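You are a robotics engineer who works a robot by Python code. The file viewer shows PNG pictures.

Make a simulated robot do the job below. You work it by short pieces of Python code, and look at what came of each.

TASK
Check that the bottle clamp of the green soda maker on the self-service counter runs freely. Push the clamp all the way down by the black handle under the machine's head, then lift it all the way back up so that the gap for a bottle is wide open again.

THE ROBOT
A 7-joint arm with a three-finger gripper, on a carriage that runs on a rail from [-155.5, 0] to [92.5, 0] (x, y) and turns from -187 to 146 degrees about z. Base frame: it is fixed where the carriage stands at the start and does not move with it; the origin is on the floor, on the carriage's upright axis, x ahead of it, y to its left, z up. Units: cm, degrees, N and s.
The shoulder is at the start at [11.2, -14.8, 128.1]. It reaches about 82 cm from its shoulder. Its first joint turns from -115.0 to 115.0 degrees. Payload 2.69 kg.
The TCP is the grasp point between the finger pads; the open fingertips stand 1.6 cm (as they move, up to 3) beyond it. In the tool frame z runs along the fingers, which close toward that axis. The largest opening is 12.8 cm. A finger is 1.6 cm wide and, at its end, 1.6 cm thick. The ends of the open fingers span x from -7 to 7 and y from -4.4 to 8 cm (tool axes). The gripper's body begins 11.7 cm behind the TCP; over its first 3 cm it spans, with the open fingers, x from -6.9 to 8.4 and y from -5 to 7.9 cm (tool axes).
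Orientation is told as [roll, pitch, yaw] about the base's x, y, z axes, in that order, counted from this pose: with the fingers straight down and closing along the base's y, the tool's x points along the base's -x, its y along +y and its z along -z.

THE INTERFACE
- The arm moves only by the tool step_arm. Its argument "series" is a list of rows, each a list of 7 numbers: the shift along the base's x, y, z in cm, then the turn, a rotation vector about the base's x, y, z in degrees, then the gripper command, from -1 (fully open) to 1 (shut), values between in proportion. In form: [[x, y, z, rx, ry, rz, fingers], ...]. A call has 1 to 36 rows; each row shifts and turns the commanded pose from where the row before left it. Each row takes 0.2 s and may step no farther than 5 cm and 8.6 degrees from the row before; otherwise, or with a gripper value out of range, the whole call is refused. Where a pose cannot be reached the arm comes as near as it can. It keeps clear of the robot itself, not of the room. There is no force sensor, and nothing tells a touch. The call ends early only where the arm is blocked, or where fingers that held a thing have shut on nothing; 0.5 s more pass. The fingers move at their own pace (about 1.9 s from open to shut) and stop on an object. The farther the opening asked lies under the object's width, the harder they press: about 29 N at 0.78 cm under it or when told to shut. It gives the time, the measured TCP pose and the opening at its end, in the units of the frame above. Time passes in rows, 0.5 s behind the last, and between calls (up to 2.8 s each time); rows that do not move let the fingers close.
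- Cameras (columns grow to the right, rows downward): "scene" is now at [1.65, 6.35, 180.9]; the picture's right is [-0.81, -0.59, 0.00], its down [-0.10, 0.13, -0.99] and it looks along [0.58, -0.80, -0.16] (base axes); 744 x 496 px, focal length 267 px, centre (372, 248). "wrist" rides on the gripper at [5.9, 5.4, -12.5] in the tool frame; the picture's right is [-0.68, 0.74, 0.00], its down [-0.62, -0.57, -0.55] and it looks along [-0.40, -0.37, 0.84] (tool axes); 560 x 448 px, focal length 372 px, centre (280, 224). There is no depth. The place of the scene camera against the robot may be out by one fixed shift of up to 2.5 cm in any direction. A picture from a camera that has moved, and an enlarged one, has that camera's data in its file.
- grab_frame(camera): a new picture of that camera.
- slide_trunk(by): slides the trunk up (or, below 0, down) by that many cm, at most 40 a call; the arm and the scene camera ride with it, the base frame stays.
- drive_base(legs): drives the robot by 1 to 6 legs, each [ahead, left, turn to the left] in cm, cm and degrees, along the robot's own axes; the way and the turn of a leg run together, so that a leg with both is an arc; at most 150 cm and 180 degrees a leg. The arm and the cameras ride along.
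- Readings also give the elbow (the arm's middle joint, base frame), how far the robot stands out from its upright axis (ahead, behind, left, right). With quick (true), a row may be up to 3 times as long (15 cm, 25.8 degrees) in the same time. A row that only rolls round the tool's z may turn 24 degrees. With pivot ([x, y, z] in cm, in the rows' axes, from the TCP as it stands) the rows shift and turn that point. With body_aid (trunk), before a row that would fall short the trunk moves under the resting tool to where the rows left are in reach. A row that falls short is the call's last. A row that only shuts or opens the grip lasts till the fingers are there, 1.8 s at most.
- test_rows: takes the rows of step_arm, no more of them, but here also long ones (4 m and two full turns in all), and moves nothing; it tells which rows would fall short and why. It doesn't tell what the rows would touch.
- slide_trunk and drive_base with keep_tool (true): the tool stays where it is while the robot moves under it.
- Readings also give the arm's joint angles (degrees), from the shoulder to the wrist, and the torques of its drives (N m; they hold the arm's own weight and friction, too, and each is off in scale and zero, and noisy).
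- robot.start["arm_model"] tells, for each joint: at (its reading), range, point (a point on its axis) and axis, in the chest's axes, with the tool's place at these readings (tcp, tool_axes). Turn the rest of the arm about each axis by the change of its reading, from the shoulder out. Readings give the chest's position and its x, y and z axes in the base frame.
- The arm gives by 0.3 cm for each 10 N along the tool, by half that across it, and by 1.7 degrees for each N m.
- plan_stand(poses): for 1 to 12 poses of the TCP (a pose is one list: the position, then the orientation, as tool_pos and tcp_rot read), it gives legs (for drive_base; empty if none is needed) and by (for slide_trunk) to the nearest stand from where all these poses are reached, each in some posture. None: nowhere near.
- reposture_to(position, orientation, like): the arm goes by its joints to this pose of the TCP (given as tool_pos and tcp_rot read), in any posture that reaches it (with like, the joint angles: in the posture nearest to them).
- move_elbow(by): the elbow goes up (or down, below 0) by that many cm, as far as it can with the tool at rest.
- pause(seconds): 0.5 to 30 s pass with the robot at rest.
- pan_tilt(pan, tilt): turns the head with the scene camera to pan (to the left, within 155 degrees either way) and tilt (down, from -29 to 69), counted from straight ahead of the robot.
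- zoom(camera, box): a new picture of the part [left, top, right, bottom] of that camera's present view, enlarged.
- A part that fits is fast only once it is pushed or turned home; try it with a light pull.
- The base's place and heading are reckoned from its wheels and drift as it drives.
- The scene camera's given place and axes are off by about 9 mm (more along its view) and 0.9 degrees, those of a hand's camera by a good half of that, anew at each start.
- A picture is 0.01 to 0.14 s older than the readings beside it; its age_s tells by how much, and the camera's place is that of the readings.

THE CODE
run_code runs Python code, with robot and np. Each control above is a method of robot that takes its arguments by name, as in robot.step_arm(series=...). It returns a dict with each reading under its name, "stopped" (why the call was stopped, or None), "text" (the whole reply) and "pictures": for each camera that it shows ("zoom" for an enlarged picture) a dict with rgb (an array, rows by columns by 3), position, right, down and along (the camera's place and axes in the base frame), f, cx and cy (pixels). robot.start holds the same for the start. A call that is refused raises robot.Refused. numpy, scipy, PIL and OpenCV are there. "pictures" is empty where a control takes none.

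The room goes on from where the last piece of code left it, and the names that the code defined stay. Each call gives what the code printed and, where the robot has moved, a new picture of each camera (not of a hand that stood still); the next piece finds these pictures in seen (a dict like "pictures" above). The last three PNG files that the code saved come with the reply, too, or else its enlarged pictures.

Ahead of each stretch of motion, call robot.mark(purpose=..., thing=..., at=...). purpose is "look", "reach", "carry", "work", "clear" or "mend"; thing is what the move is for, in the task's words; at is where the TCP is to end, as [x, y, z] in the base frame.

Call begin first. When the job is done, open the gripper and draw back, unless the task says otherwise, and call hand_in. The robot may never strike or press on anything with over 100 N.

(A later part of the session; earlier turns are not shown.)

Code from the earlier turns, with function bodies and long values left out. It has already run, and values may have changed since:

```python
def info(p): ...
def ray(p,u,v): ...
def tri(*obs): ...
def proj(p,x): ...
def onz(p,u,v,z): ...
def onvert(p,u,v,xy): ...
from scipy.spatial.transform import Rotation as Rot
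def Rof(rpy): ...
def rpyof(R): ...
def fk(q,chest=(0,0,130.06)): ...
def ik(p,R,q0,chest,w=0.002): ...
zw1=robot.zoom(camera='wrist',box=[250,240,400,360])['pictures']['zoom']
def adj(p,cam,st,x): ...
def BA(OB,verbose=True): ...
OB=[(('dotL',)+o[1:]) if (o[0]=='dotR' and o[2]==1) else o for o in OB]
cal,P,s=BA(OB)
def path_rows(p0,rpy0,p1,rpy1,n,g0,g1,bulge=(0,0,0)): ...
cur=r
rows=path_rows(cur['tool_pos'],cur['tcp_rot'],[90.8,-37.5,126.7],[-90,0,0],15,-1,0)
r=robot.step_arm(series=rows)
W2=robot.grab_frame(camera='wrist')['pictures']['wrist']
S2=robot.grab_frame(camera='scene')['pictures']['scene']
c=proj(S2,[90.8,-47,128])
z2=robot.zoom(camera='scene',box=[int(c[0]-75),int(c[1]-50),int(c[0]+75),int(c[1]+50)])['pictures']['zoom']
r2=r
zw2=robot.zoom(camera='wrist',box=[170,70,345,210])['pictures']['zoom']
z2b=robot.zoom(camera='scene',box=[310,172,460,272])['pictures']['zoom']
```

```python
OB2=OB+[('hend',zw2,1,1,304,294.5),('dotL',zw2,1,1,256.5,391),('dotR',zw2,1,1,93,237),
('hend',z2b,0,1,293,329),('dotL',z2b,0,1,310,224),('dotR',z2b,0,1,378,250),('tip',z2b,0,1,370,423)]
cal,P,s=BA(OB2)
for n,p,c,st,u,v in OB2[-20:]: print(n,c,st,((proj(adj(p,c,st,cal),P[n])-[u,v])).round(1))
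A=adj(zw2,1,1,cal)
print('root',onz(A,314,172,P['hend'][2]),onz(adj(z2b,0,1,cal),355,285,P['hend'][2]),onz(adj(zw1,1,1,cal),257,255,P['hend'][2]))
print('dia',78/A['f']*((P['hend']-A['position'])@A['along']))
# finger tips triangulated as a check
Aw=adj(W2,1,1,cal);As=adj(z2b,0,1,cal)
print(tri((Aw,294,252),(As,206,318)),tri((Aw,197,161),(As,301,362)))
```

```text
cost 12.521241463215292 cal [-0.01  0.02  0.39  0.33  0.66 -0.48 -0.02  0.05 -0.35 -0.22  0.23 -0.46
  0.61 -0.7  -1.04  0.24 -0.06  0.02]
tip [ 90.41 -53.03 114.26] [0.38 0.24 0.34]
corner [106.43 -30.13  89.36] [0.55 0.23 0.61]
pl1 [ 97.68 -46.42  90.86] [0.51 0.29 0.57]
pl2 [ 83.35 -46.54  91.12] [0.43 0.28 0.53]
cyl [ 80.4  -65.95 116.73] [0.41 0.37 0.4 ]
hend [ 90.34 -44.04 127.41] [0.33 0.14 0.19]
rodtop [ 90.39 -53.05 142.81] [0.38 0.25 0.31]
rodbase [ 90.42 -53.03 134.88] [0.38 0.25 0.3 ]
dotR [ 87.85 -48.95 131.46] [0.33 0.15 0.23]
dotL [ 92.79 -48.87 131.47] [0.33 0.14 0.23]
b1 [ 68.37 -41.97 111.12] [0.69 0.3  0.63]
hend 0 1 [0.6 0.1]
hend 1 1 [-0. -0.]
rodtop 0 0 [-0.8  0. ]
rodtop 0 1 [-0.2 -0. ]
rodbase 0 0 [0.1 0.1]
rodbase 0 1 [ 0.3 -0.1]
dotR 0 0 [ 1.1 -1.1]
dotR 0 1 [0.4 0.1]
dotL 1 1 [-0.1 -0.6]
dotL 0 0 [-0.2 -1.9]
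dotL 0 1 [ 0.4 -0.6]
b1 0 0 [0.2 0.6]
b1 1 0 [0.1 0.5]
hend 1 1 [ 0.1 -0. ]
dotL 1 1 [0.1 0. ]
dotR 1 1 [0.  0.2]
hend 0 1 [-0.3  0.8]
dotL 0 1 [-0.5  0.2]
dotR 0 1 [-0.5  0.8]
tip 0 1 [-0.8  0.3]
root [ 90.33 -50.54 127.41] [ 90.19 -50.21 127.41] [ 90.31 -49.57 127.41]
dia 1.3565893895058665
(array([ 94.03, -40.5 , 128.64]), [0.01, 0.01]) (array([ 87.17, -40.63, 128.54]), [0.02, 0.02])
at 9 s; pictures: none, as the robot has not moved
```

```python
G=np.array([90.38,-45.0,127.47])
d=G-np.array(r['tool_pos'])
robot.mark(purpose='reach',thing='black handle of the bottle clamp',at=G.tolist())
fy=[.2,.28,.26,.17,.09];fx=[.45,.35,.2,0,0];gs=[.1,.2,.3,.42,.55]
rows=[[float(d[0]*a),float(d[1]*b),float(d[2]*a),0,0,0,g] for a,b,g in zip(fx,fy,gs)]+[[0,0,0,0,0,0,1]]
r=robot.step_arm(series=rows);print(r['text']);r3=r
W3=robot.grab_frame(camera='wrist')['pictures']['wrist']
zw3=robot.zoom(camera='wrist',box=[150,90,400,290])['pictures']['zoom']
z3=robot.zoom(camera='scene',box=[310,172,460,272])['pictures']['zoom']
```

```text
t: 15.0
tool_pos: [90.43, -44.98, 127.29]
tcp_rot: [-90.0, 0.1, 0.0]
finger_gap: 1.38
joint angles: [68.4, -64.9, 40.9, 128.4, -129.1, 108.4, 44.4]
joint torques: [-0.02, 0.13, -11.88, -2.16, -0.51, 1.26, -0.03]
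elbow: [82.75, -16.46, 149.51]
joints allow a turn about the tool's z of: [140.0, -220.0]
trunk travel left (down, up): [-91.8, 7.2]
robot x, y, heading: [49.71, -0.27, -0.9]
stands out: [63.9, 226.4, 23.9, 47.3]
chest position: [49.74, 0.02, 130.12]
chest axes: [[0.9999, -0.0148, 0.0], [0.0148, 0.9999, 0.0001], [0.0, -0.0001, 1.0]]
head pan, tilt: [-52.0, 38.1]
at 16 s; pictures: scene, wrist, 028_zoom.png, 029_zoom.png
```

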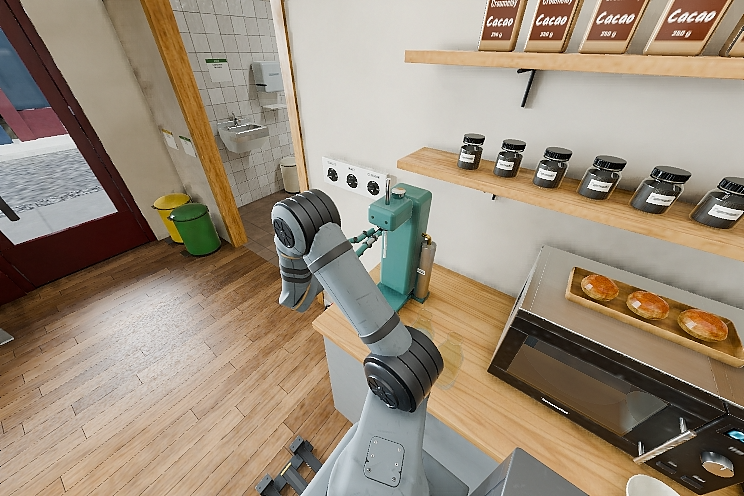

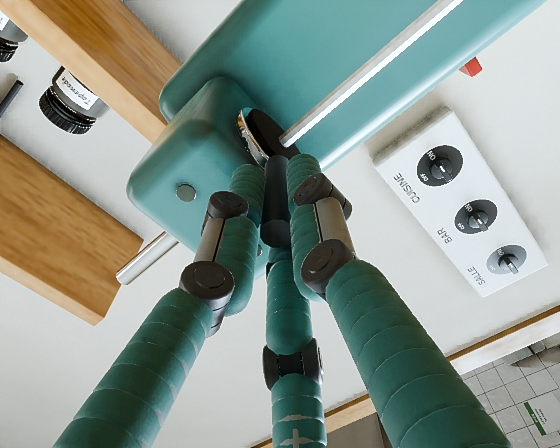

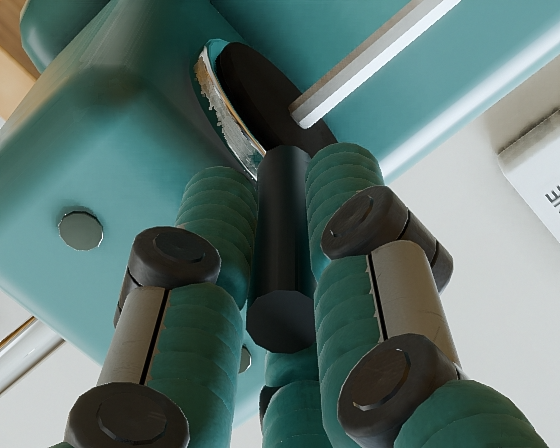

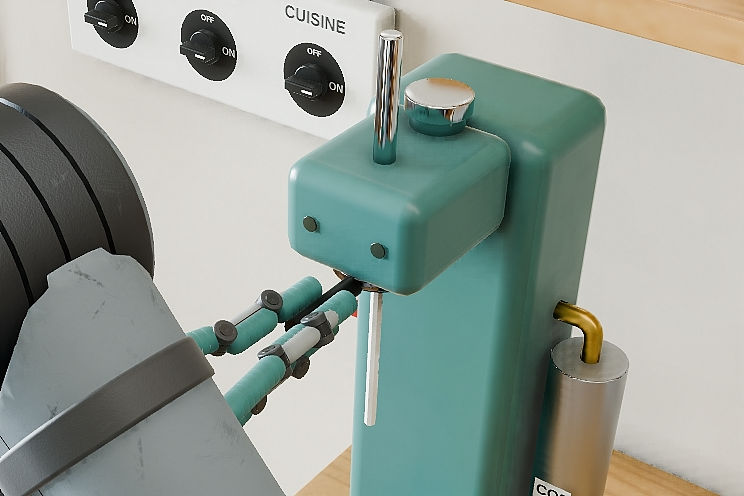

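```python
def wristM(r):
    q=np.array(r['joint angles']);_,_,pts,ax=fk(q)
    tau=np.array(r['joint torques'])
    return np.linalg.solve(ax[4:7],tau[4:7])
M0=wristM(r2);print('free',M0.round(2),'gripped',wristM(r3).round(2))
zcmd=G[2]
def rep(r):
    M=wristM(r)-M0
    print('t',r['t'],'cmd z',round(zcmd,2),'pos',r['tool_pos'],'rot',r['tcp_rot'],'gap',r['finger_gap'],'F(up on hand)~',round(M[0]/0.30*(-np.sign(M0[0])),1),'Fx~',round(M[2]/0.3,1),'tau',r['joint torques'],r['stopped'])
def vz(steps,g=1):
    global zcmd
    r=robot.step_arm(series=[[0,0,float(s),0,0,0,g] for s in steps]);zcmd+=sum(steps);rep(r);return r
rep(r3)
robot.mark(purpose='work',thing='bottle clamp, pushed down by its black handle',at=[90.4,-45.0,121.5])
r=vz([-.5,-.9,-1.1,-1.1,-1.1,-.8,-.5]);r4=r
W4=robot.grab_frame(camera='wrist')['pictures']['wrist']
z4=robot.zoom(camera='scene',box=[310,172,460,272])['pictures']['zoom']
```

```text
free [-1.99 -0.02  0.04] gripped [-2.2  -0.01  0.1 ]
t 15.0 cmd z 127.47 pos [90.43, -44.98, 127.29] rot [-90.0, 0.1, 0.0] gap 1.38 F(up on hand)~ -0.7 Fx~ 0.2 tau [-0.02, 0.13, -11.88, -2.16, -0.51, 1.26, -0.03] None
t 17.8 cmd z 121.47 pos [90.53, -45.05, 121.27] rot [-90.2, 0.2, 0.1] gap 1.35 F(up on hand)~ 1.6 Fx~ -0.2 tau [0.47, 0.07, -12.49, -0.96, -0.01, 1.06, 0.01] None
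at 18 s; pictures: scene, wrist, 033_zoom.png
```

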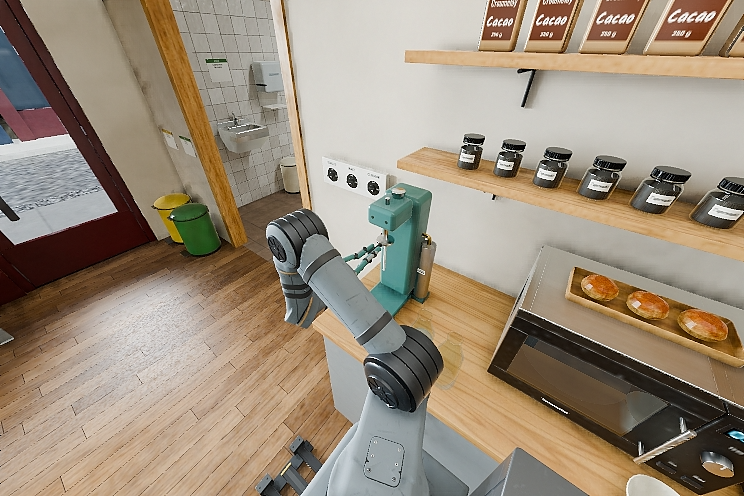

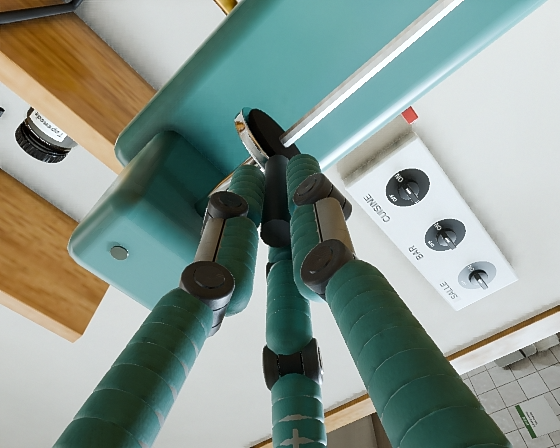

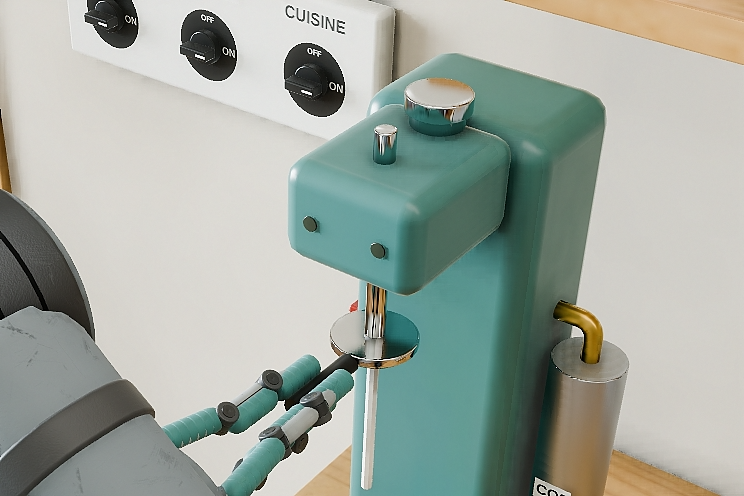

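```python
def Fz(r): return (wristM(r)-M0)[0]/0.30
robot.mark(purpose='work',thing='bottle clamp, pushed down by its black handle',at=[90.4,-45.0,113.0])
for i in range(9):
    r=vz([-.5,-.5])
    if r['stopped'] or Fz(r)>6 or r['tool_pos'][2]-zcmd>0.05 or abs(r['finger_gap']-1.36)>0.15: break
r5=r
W5=robot.grab_frame(camera='wrist')['pictures']['wrist']
z5=robot.zoom(camera='scene',box=[310,192,460,292])['pictures']['zoom']
```

```text
t 19.2 cmd z 120.47 pos [90.59, -44.89, 120.35] rot [-90.2, 0.2, 0.1] gap 1.35 F(up on hand)~ 1.6 Fx~ -1.4 tau [0.15, 0.23, -12.48, -0.49, 0.38, 1.27, 0.03] None
t 20.1 cmd z 119.47 pos [90.52, -44.99, 119.27] rot [-90.2, 0.3, 0.1] gap 1.35 F(up on hand)~ 1.7 Fx~ -0.7 tau [0.34, 0.62, -12.64, -0.96, 0.18, 1.13, -0.01] None
t 20.9 cmd z 118.47 pos [90.57, -44.98, 118.25] rot [-90.1, 0.1, 0.1] gap 1.35 F(up on hand)~ 1.5 Fx~ -1.7 tau [0.12, 0.43, -11.78, -0.54, 0.53, 1.34, 0.01] None
t 21.7 cmd z 117.47 pos [90.55, -44.95, 117.23] rot [-90.2, 0.1, 0.1] gap 1.35 F(up on hand)~ 1.8 Fx~ -0.9 tau [-0.06, 0.82, -12.16, -0.95, 0.32, 1.19, 0.03] None
t 22.5 cmd z 116.47 pos [90.51, -44.97, 116.18] rot [-90.2, 0.1, 0.1] gap 1.35 F(up on hand)~ 1.4 Fx~ -1.1 tau [0.21, 0.21, -12.88, -0.12, 0.42, 1.3, 0.01] None
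t 23.3 cmd z 115.47 pos [90.5, -44.92, 115.29] rot [-90.2, 0.1, 0.2] gap 1.35 F(up on hand)~ 1.6 Fx~ -1.9 tau [0.26, 0.06, -12.77, 0.14, 0.66, 1.36, 0.01] None
t 24.0 cmd z 114.47 pos [90.61, -44.95, 114.23] rot [-90.2, 0.1, 0.2] gap 1.35 F(up on hand)~ 1.5 Fx~ -1.9 tau [0.35, 0.14, -12.76, 0.15, 0.69, 1.4, 0.02] None
t 24.7 cmd z 113.47 pos [90.57, -45.01, 113.34] rot [-90.2, 0.1, 0.2] gap 1.35 F(up on hand)~ 2.7 Fx~ -1.2 tau [0.2, 0.9, -11.8, -0.31, 0.44, 1.0, -0.04] None
t 25.4 cmd z 112.47 pos [90.49, -45.09, 113.24] rot [-92.2, -0.7, 0.2] gap 1.35 F(up on hand)~ 36.1 Fx~ -8.6 tau [1.16, 0.87, -1.25, 2.6, 1.59, -5.39, 0.03] None
at 25 s; pictures: scene, wrist, 045_zoom.png
```

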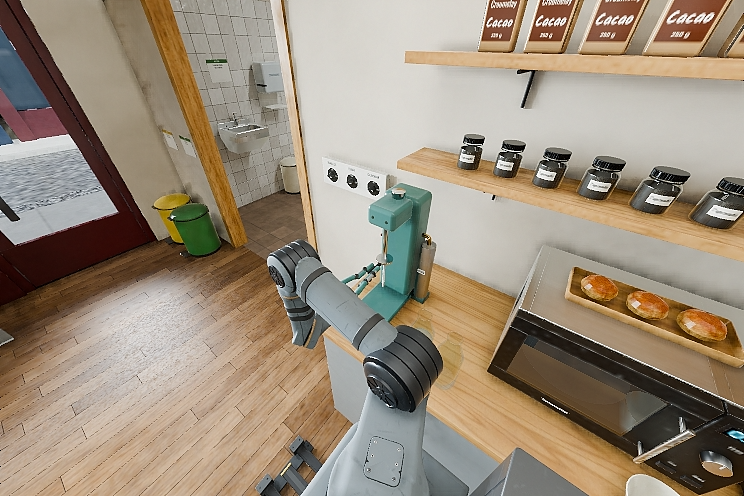

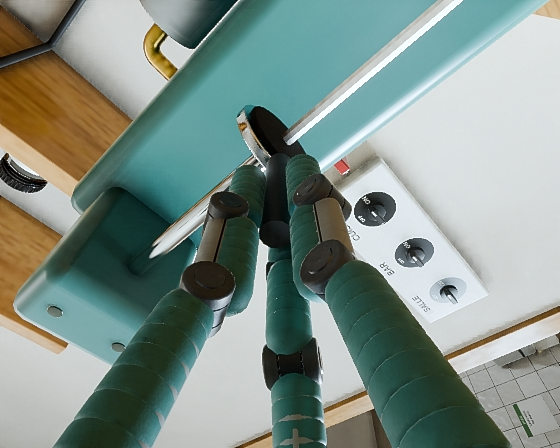

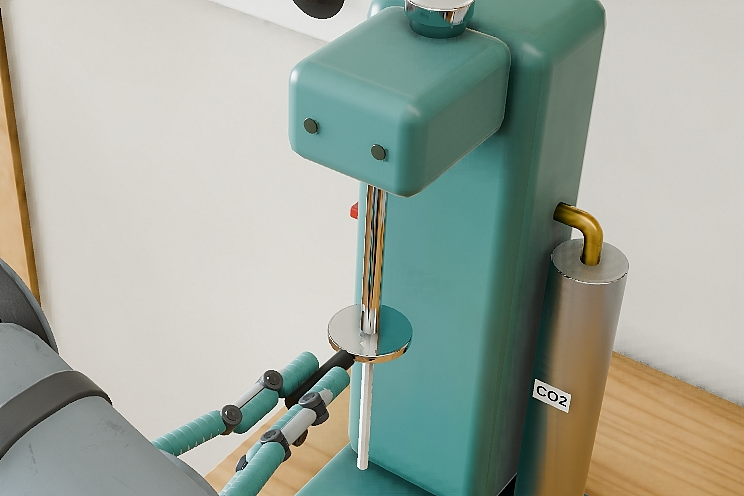

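```python
robot.mark(purpose='work',thing='bottle clamp, lifted by its black handle',at=[90.4,-45.0,127.5])
st=np.array([.6,1.1,1.5,1.7,1.7,1.7,1.7,1.6,1.3,1.0,.6,.4,.2]);st*= (127.6-zcmd)/st.sum()
r=vz(st);r6=r
W6=robot.grab_frame(camera='wrist')['pictures']['wrist']
zw6=robot.zoom(camera='wrist',box=[150,90,400,290])['pictures']['zoom']
z6=robot.zoom(camera='scene',box=[310,172,460,272])['pictures']['zoom']
```

```text
t 28.5 cmd z 127.6 pos [90.52, -45.01, 127.4] rot [-89.6, 0.2, 0.2] gap 1.41 F(up on hand)~ -5.8 Fx~ -0.8 tau [0.46, 0.33, -12.72, -2.7, -0.52, 2.42, 0.06] None
at 28 s; pictures: scene, wrist, 049_zoom.png, 050_zoom.png
```

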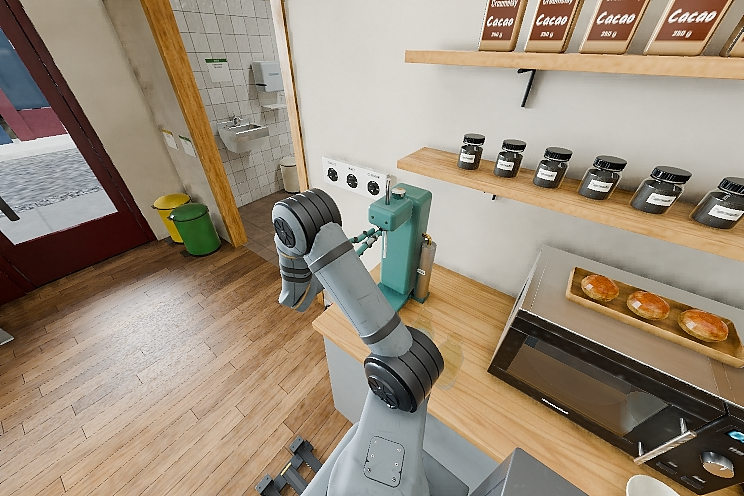

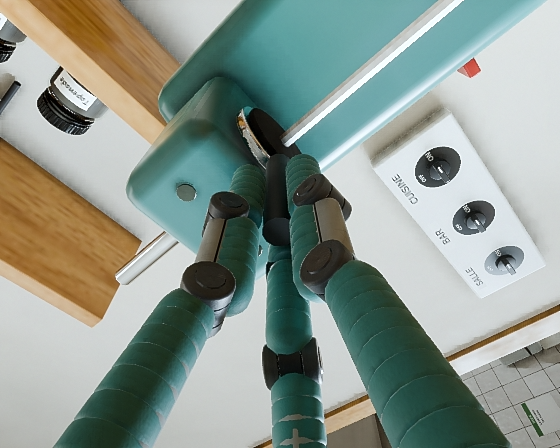

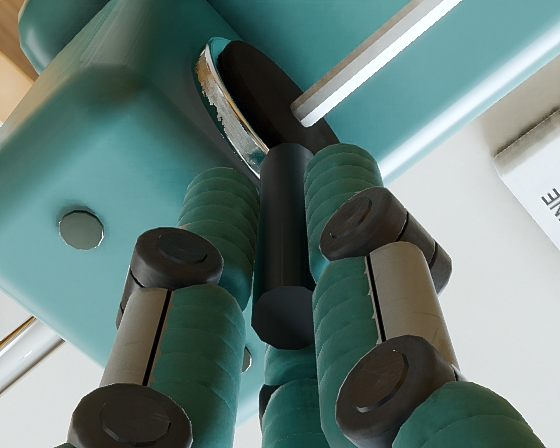

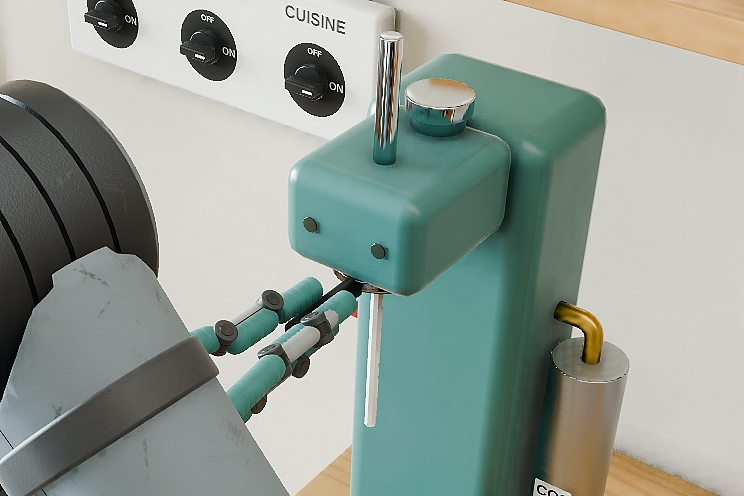

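```python
r=vz([.3]);r7=r
z7=robot.zoom(camera='scene',box=[310,172,460,272])['pictures']['zoom']
```

```text
t 28.8 cmd z 127.9 pos [90.49, -45.07, 127.43] rot [-89.5, 0.2, 0.2] gap 1.41 F(up on hand)~ -13.5 Fx~ -0.4 tau [-0.11, 0.23, -15.49, -3.34, -1.12, 3.65, -0.08] None
at 29 s; pictures: scene, wrist, 053_zoom.png
```

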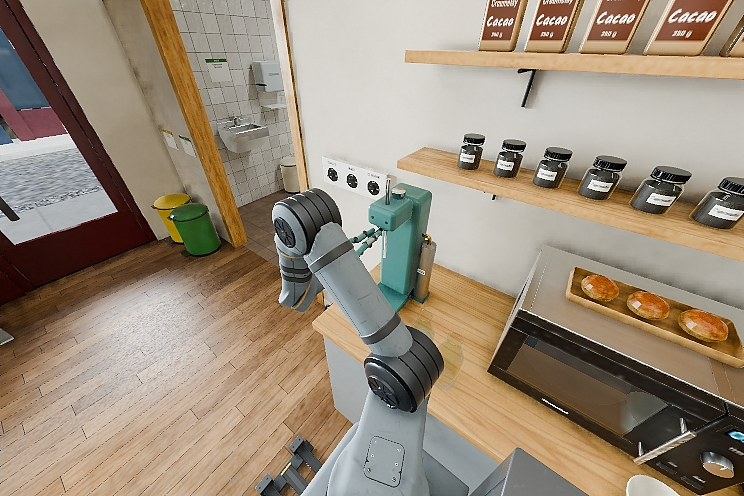

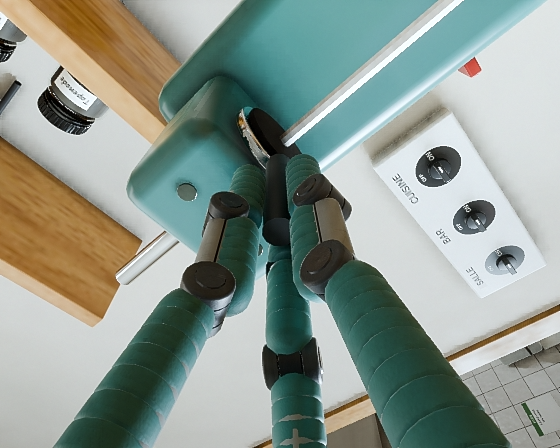

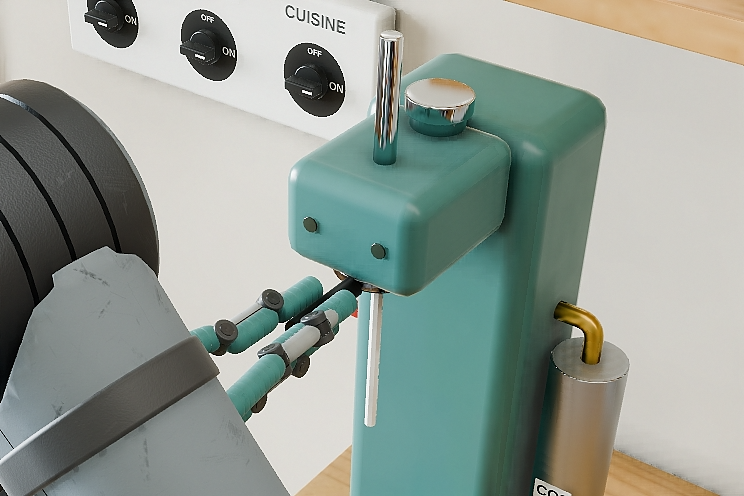

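```python
rows=[[0,0,0,0,0,0,0.45]]+[[0,dy,0,0,0,0,g] for dy,g in zip([1,2,2.6,2.8,2.6,2,1],[.25,.05,-.15,-.35,-.55,-.8,-1])]
t=robot.test_rows(series=rows);print(t['text'])
if 'every row is in reach' in t['text']:
    robot.mark(purpose='clear',thing='black handle of the bottle clamp',at=[90.5,-31.0,127.8])
    r=robot.step_arm(series=rows);print(r['text'])
    z8=robot.zoom(camera='scene',box=[310,172,460,272])['pictures']['zoom']
    z9=robot.zoom(camera='scene',box=[270,160,630,400])['pictures']['zoom']
    zw8=robot.zoom(camera='wrist',box=[170,40,370,200])['pictures']['zoom']
```

```text
every row is in reach
t: 31.3
tool_pos: [90.42, -30.95, 127.81]
tcp_rot: [-89.9, -0.1, 0.1]
finger_gap: 12.8
joint angles: [55.2, -77.5, 38.7, 132.1, -106.7, 114.2, 43.8]
joint torques: [0.03, 0.8, -10.32, -1.38, -0.4, 1.19, -0.05]
elbow: [83.88, -5.29, 150.34]
joints allow a turn about the tool's z of: [150.0, -230.0]
trunk travel left (down, up): [-91.8, 7.2]
robot x, y, heading: [49.71, -0.27, -1.0]
stands out: [63.9, 226.4, 23.9, 32.0]
chest position: [49.82, -0.05, 129.94]
chest axes: [[0.9999, -0.0148, 0.0001], [0.0148, 0.9999, 0.0], [-0.0001, 0.0, 1.0]]
head pan, tilt: [-52.0, 38.1]
at 31 s; pictures: scene, wrist, 057_zoom.png, 058_zoom.png, 059_zoom.png
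```

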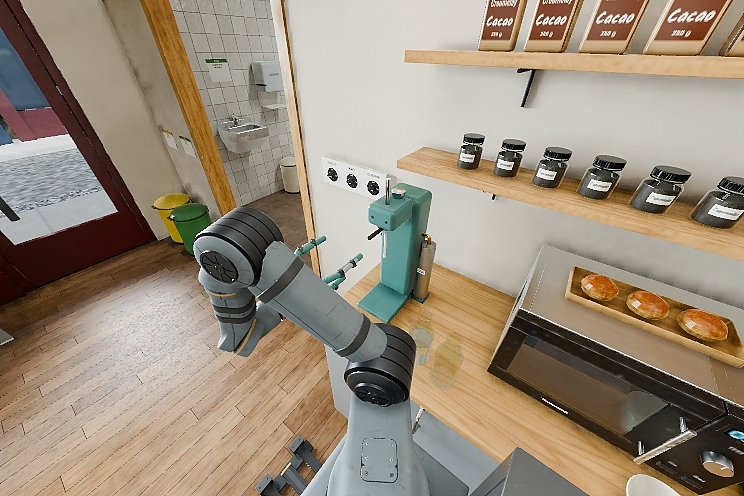

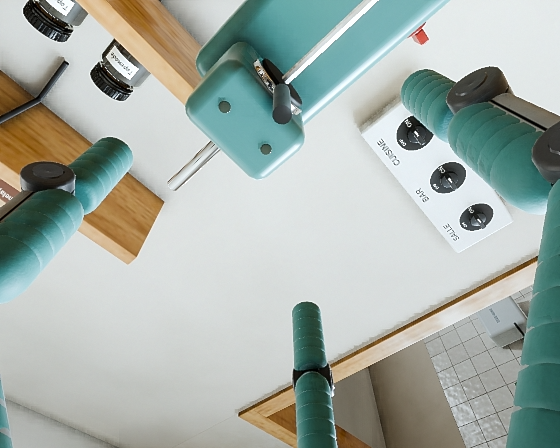

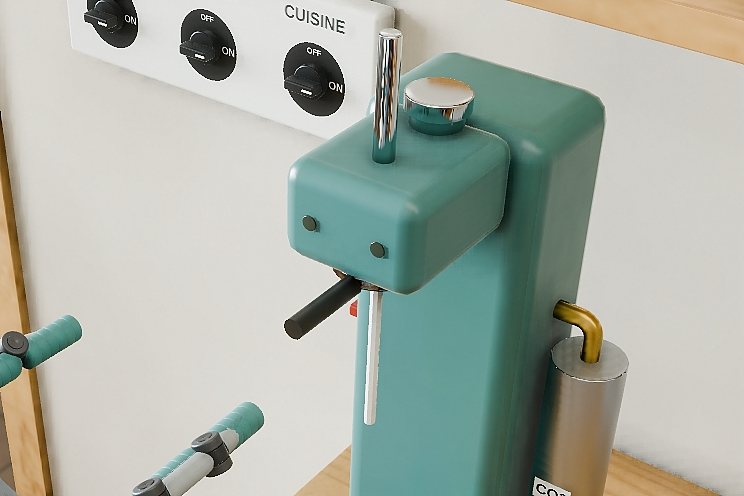

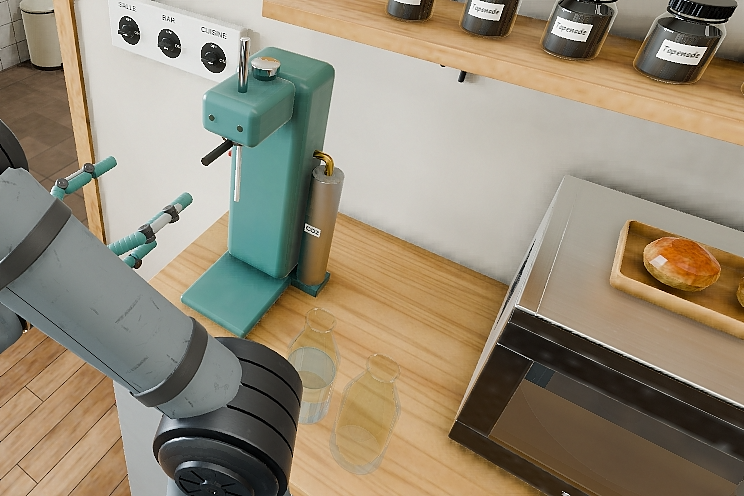

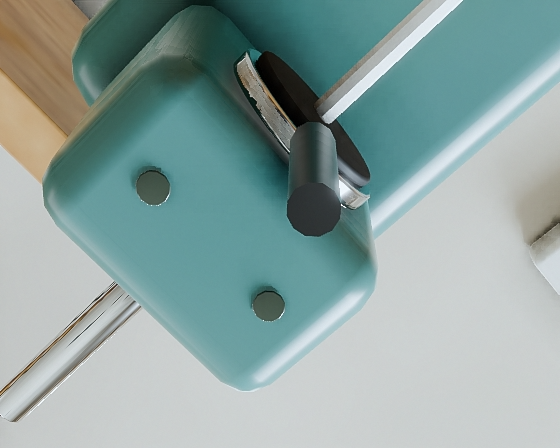

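Request:
hand_in()

```text
Handed in.
```

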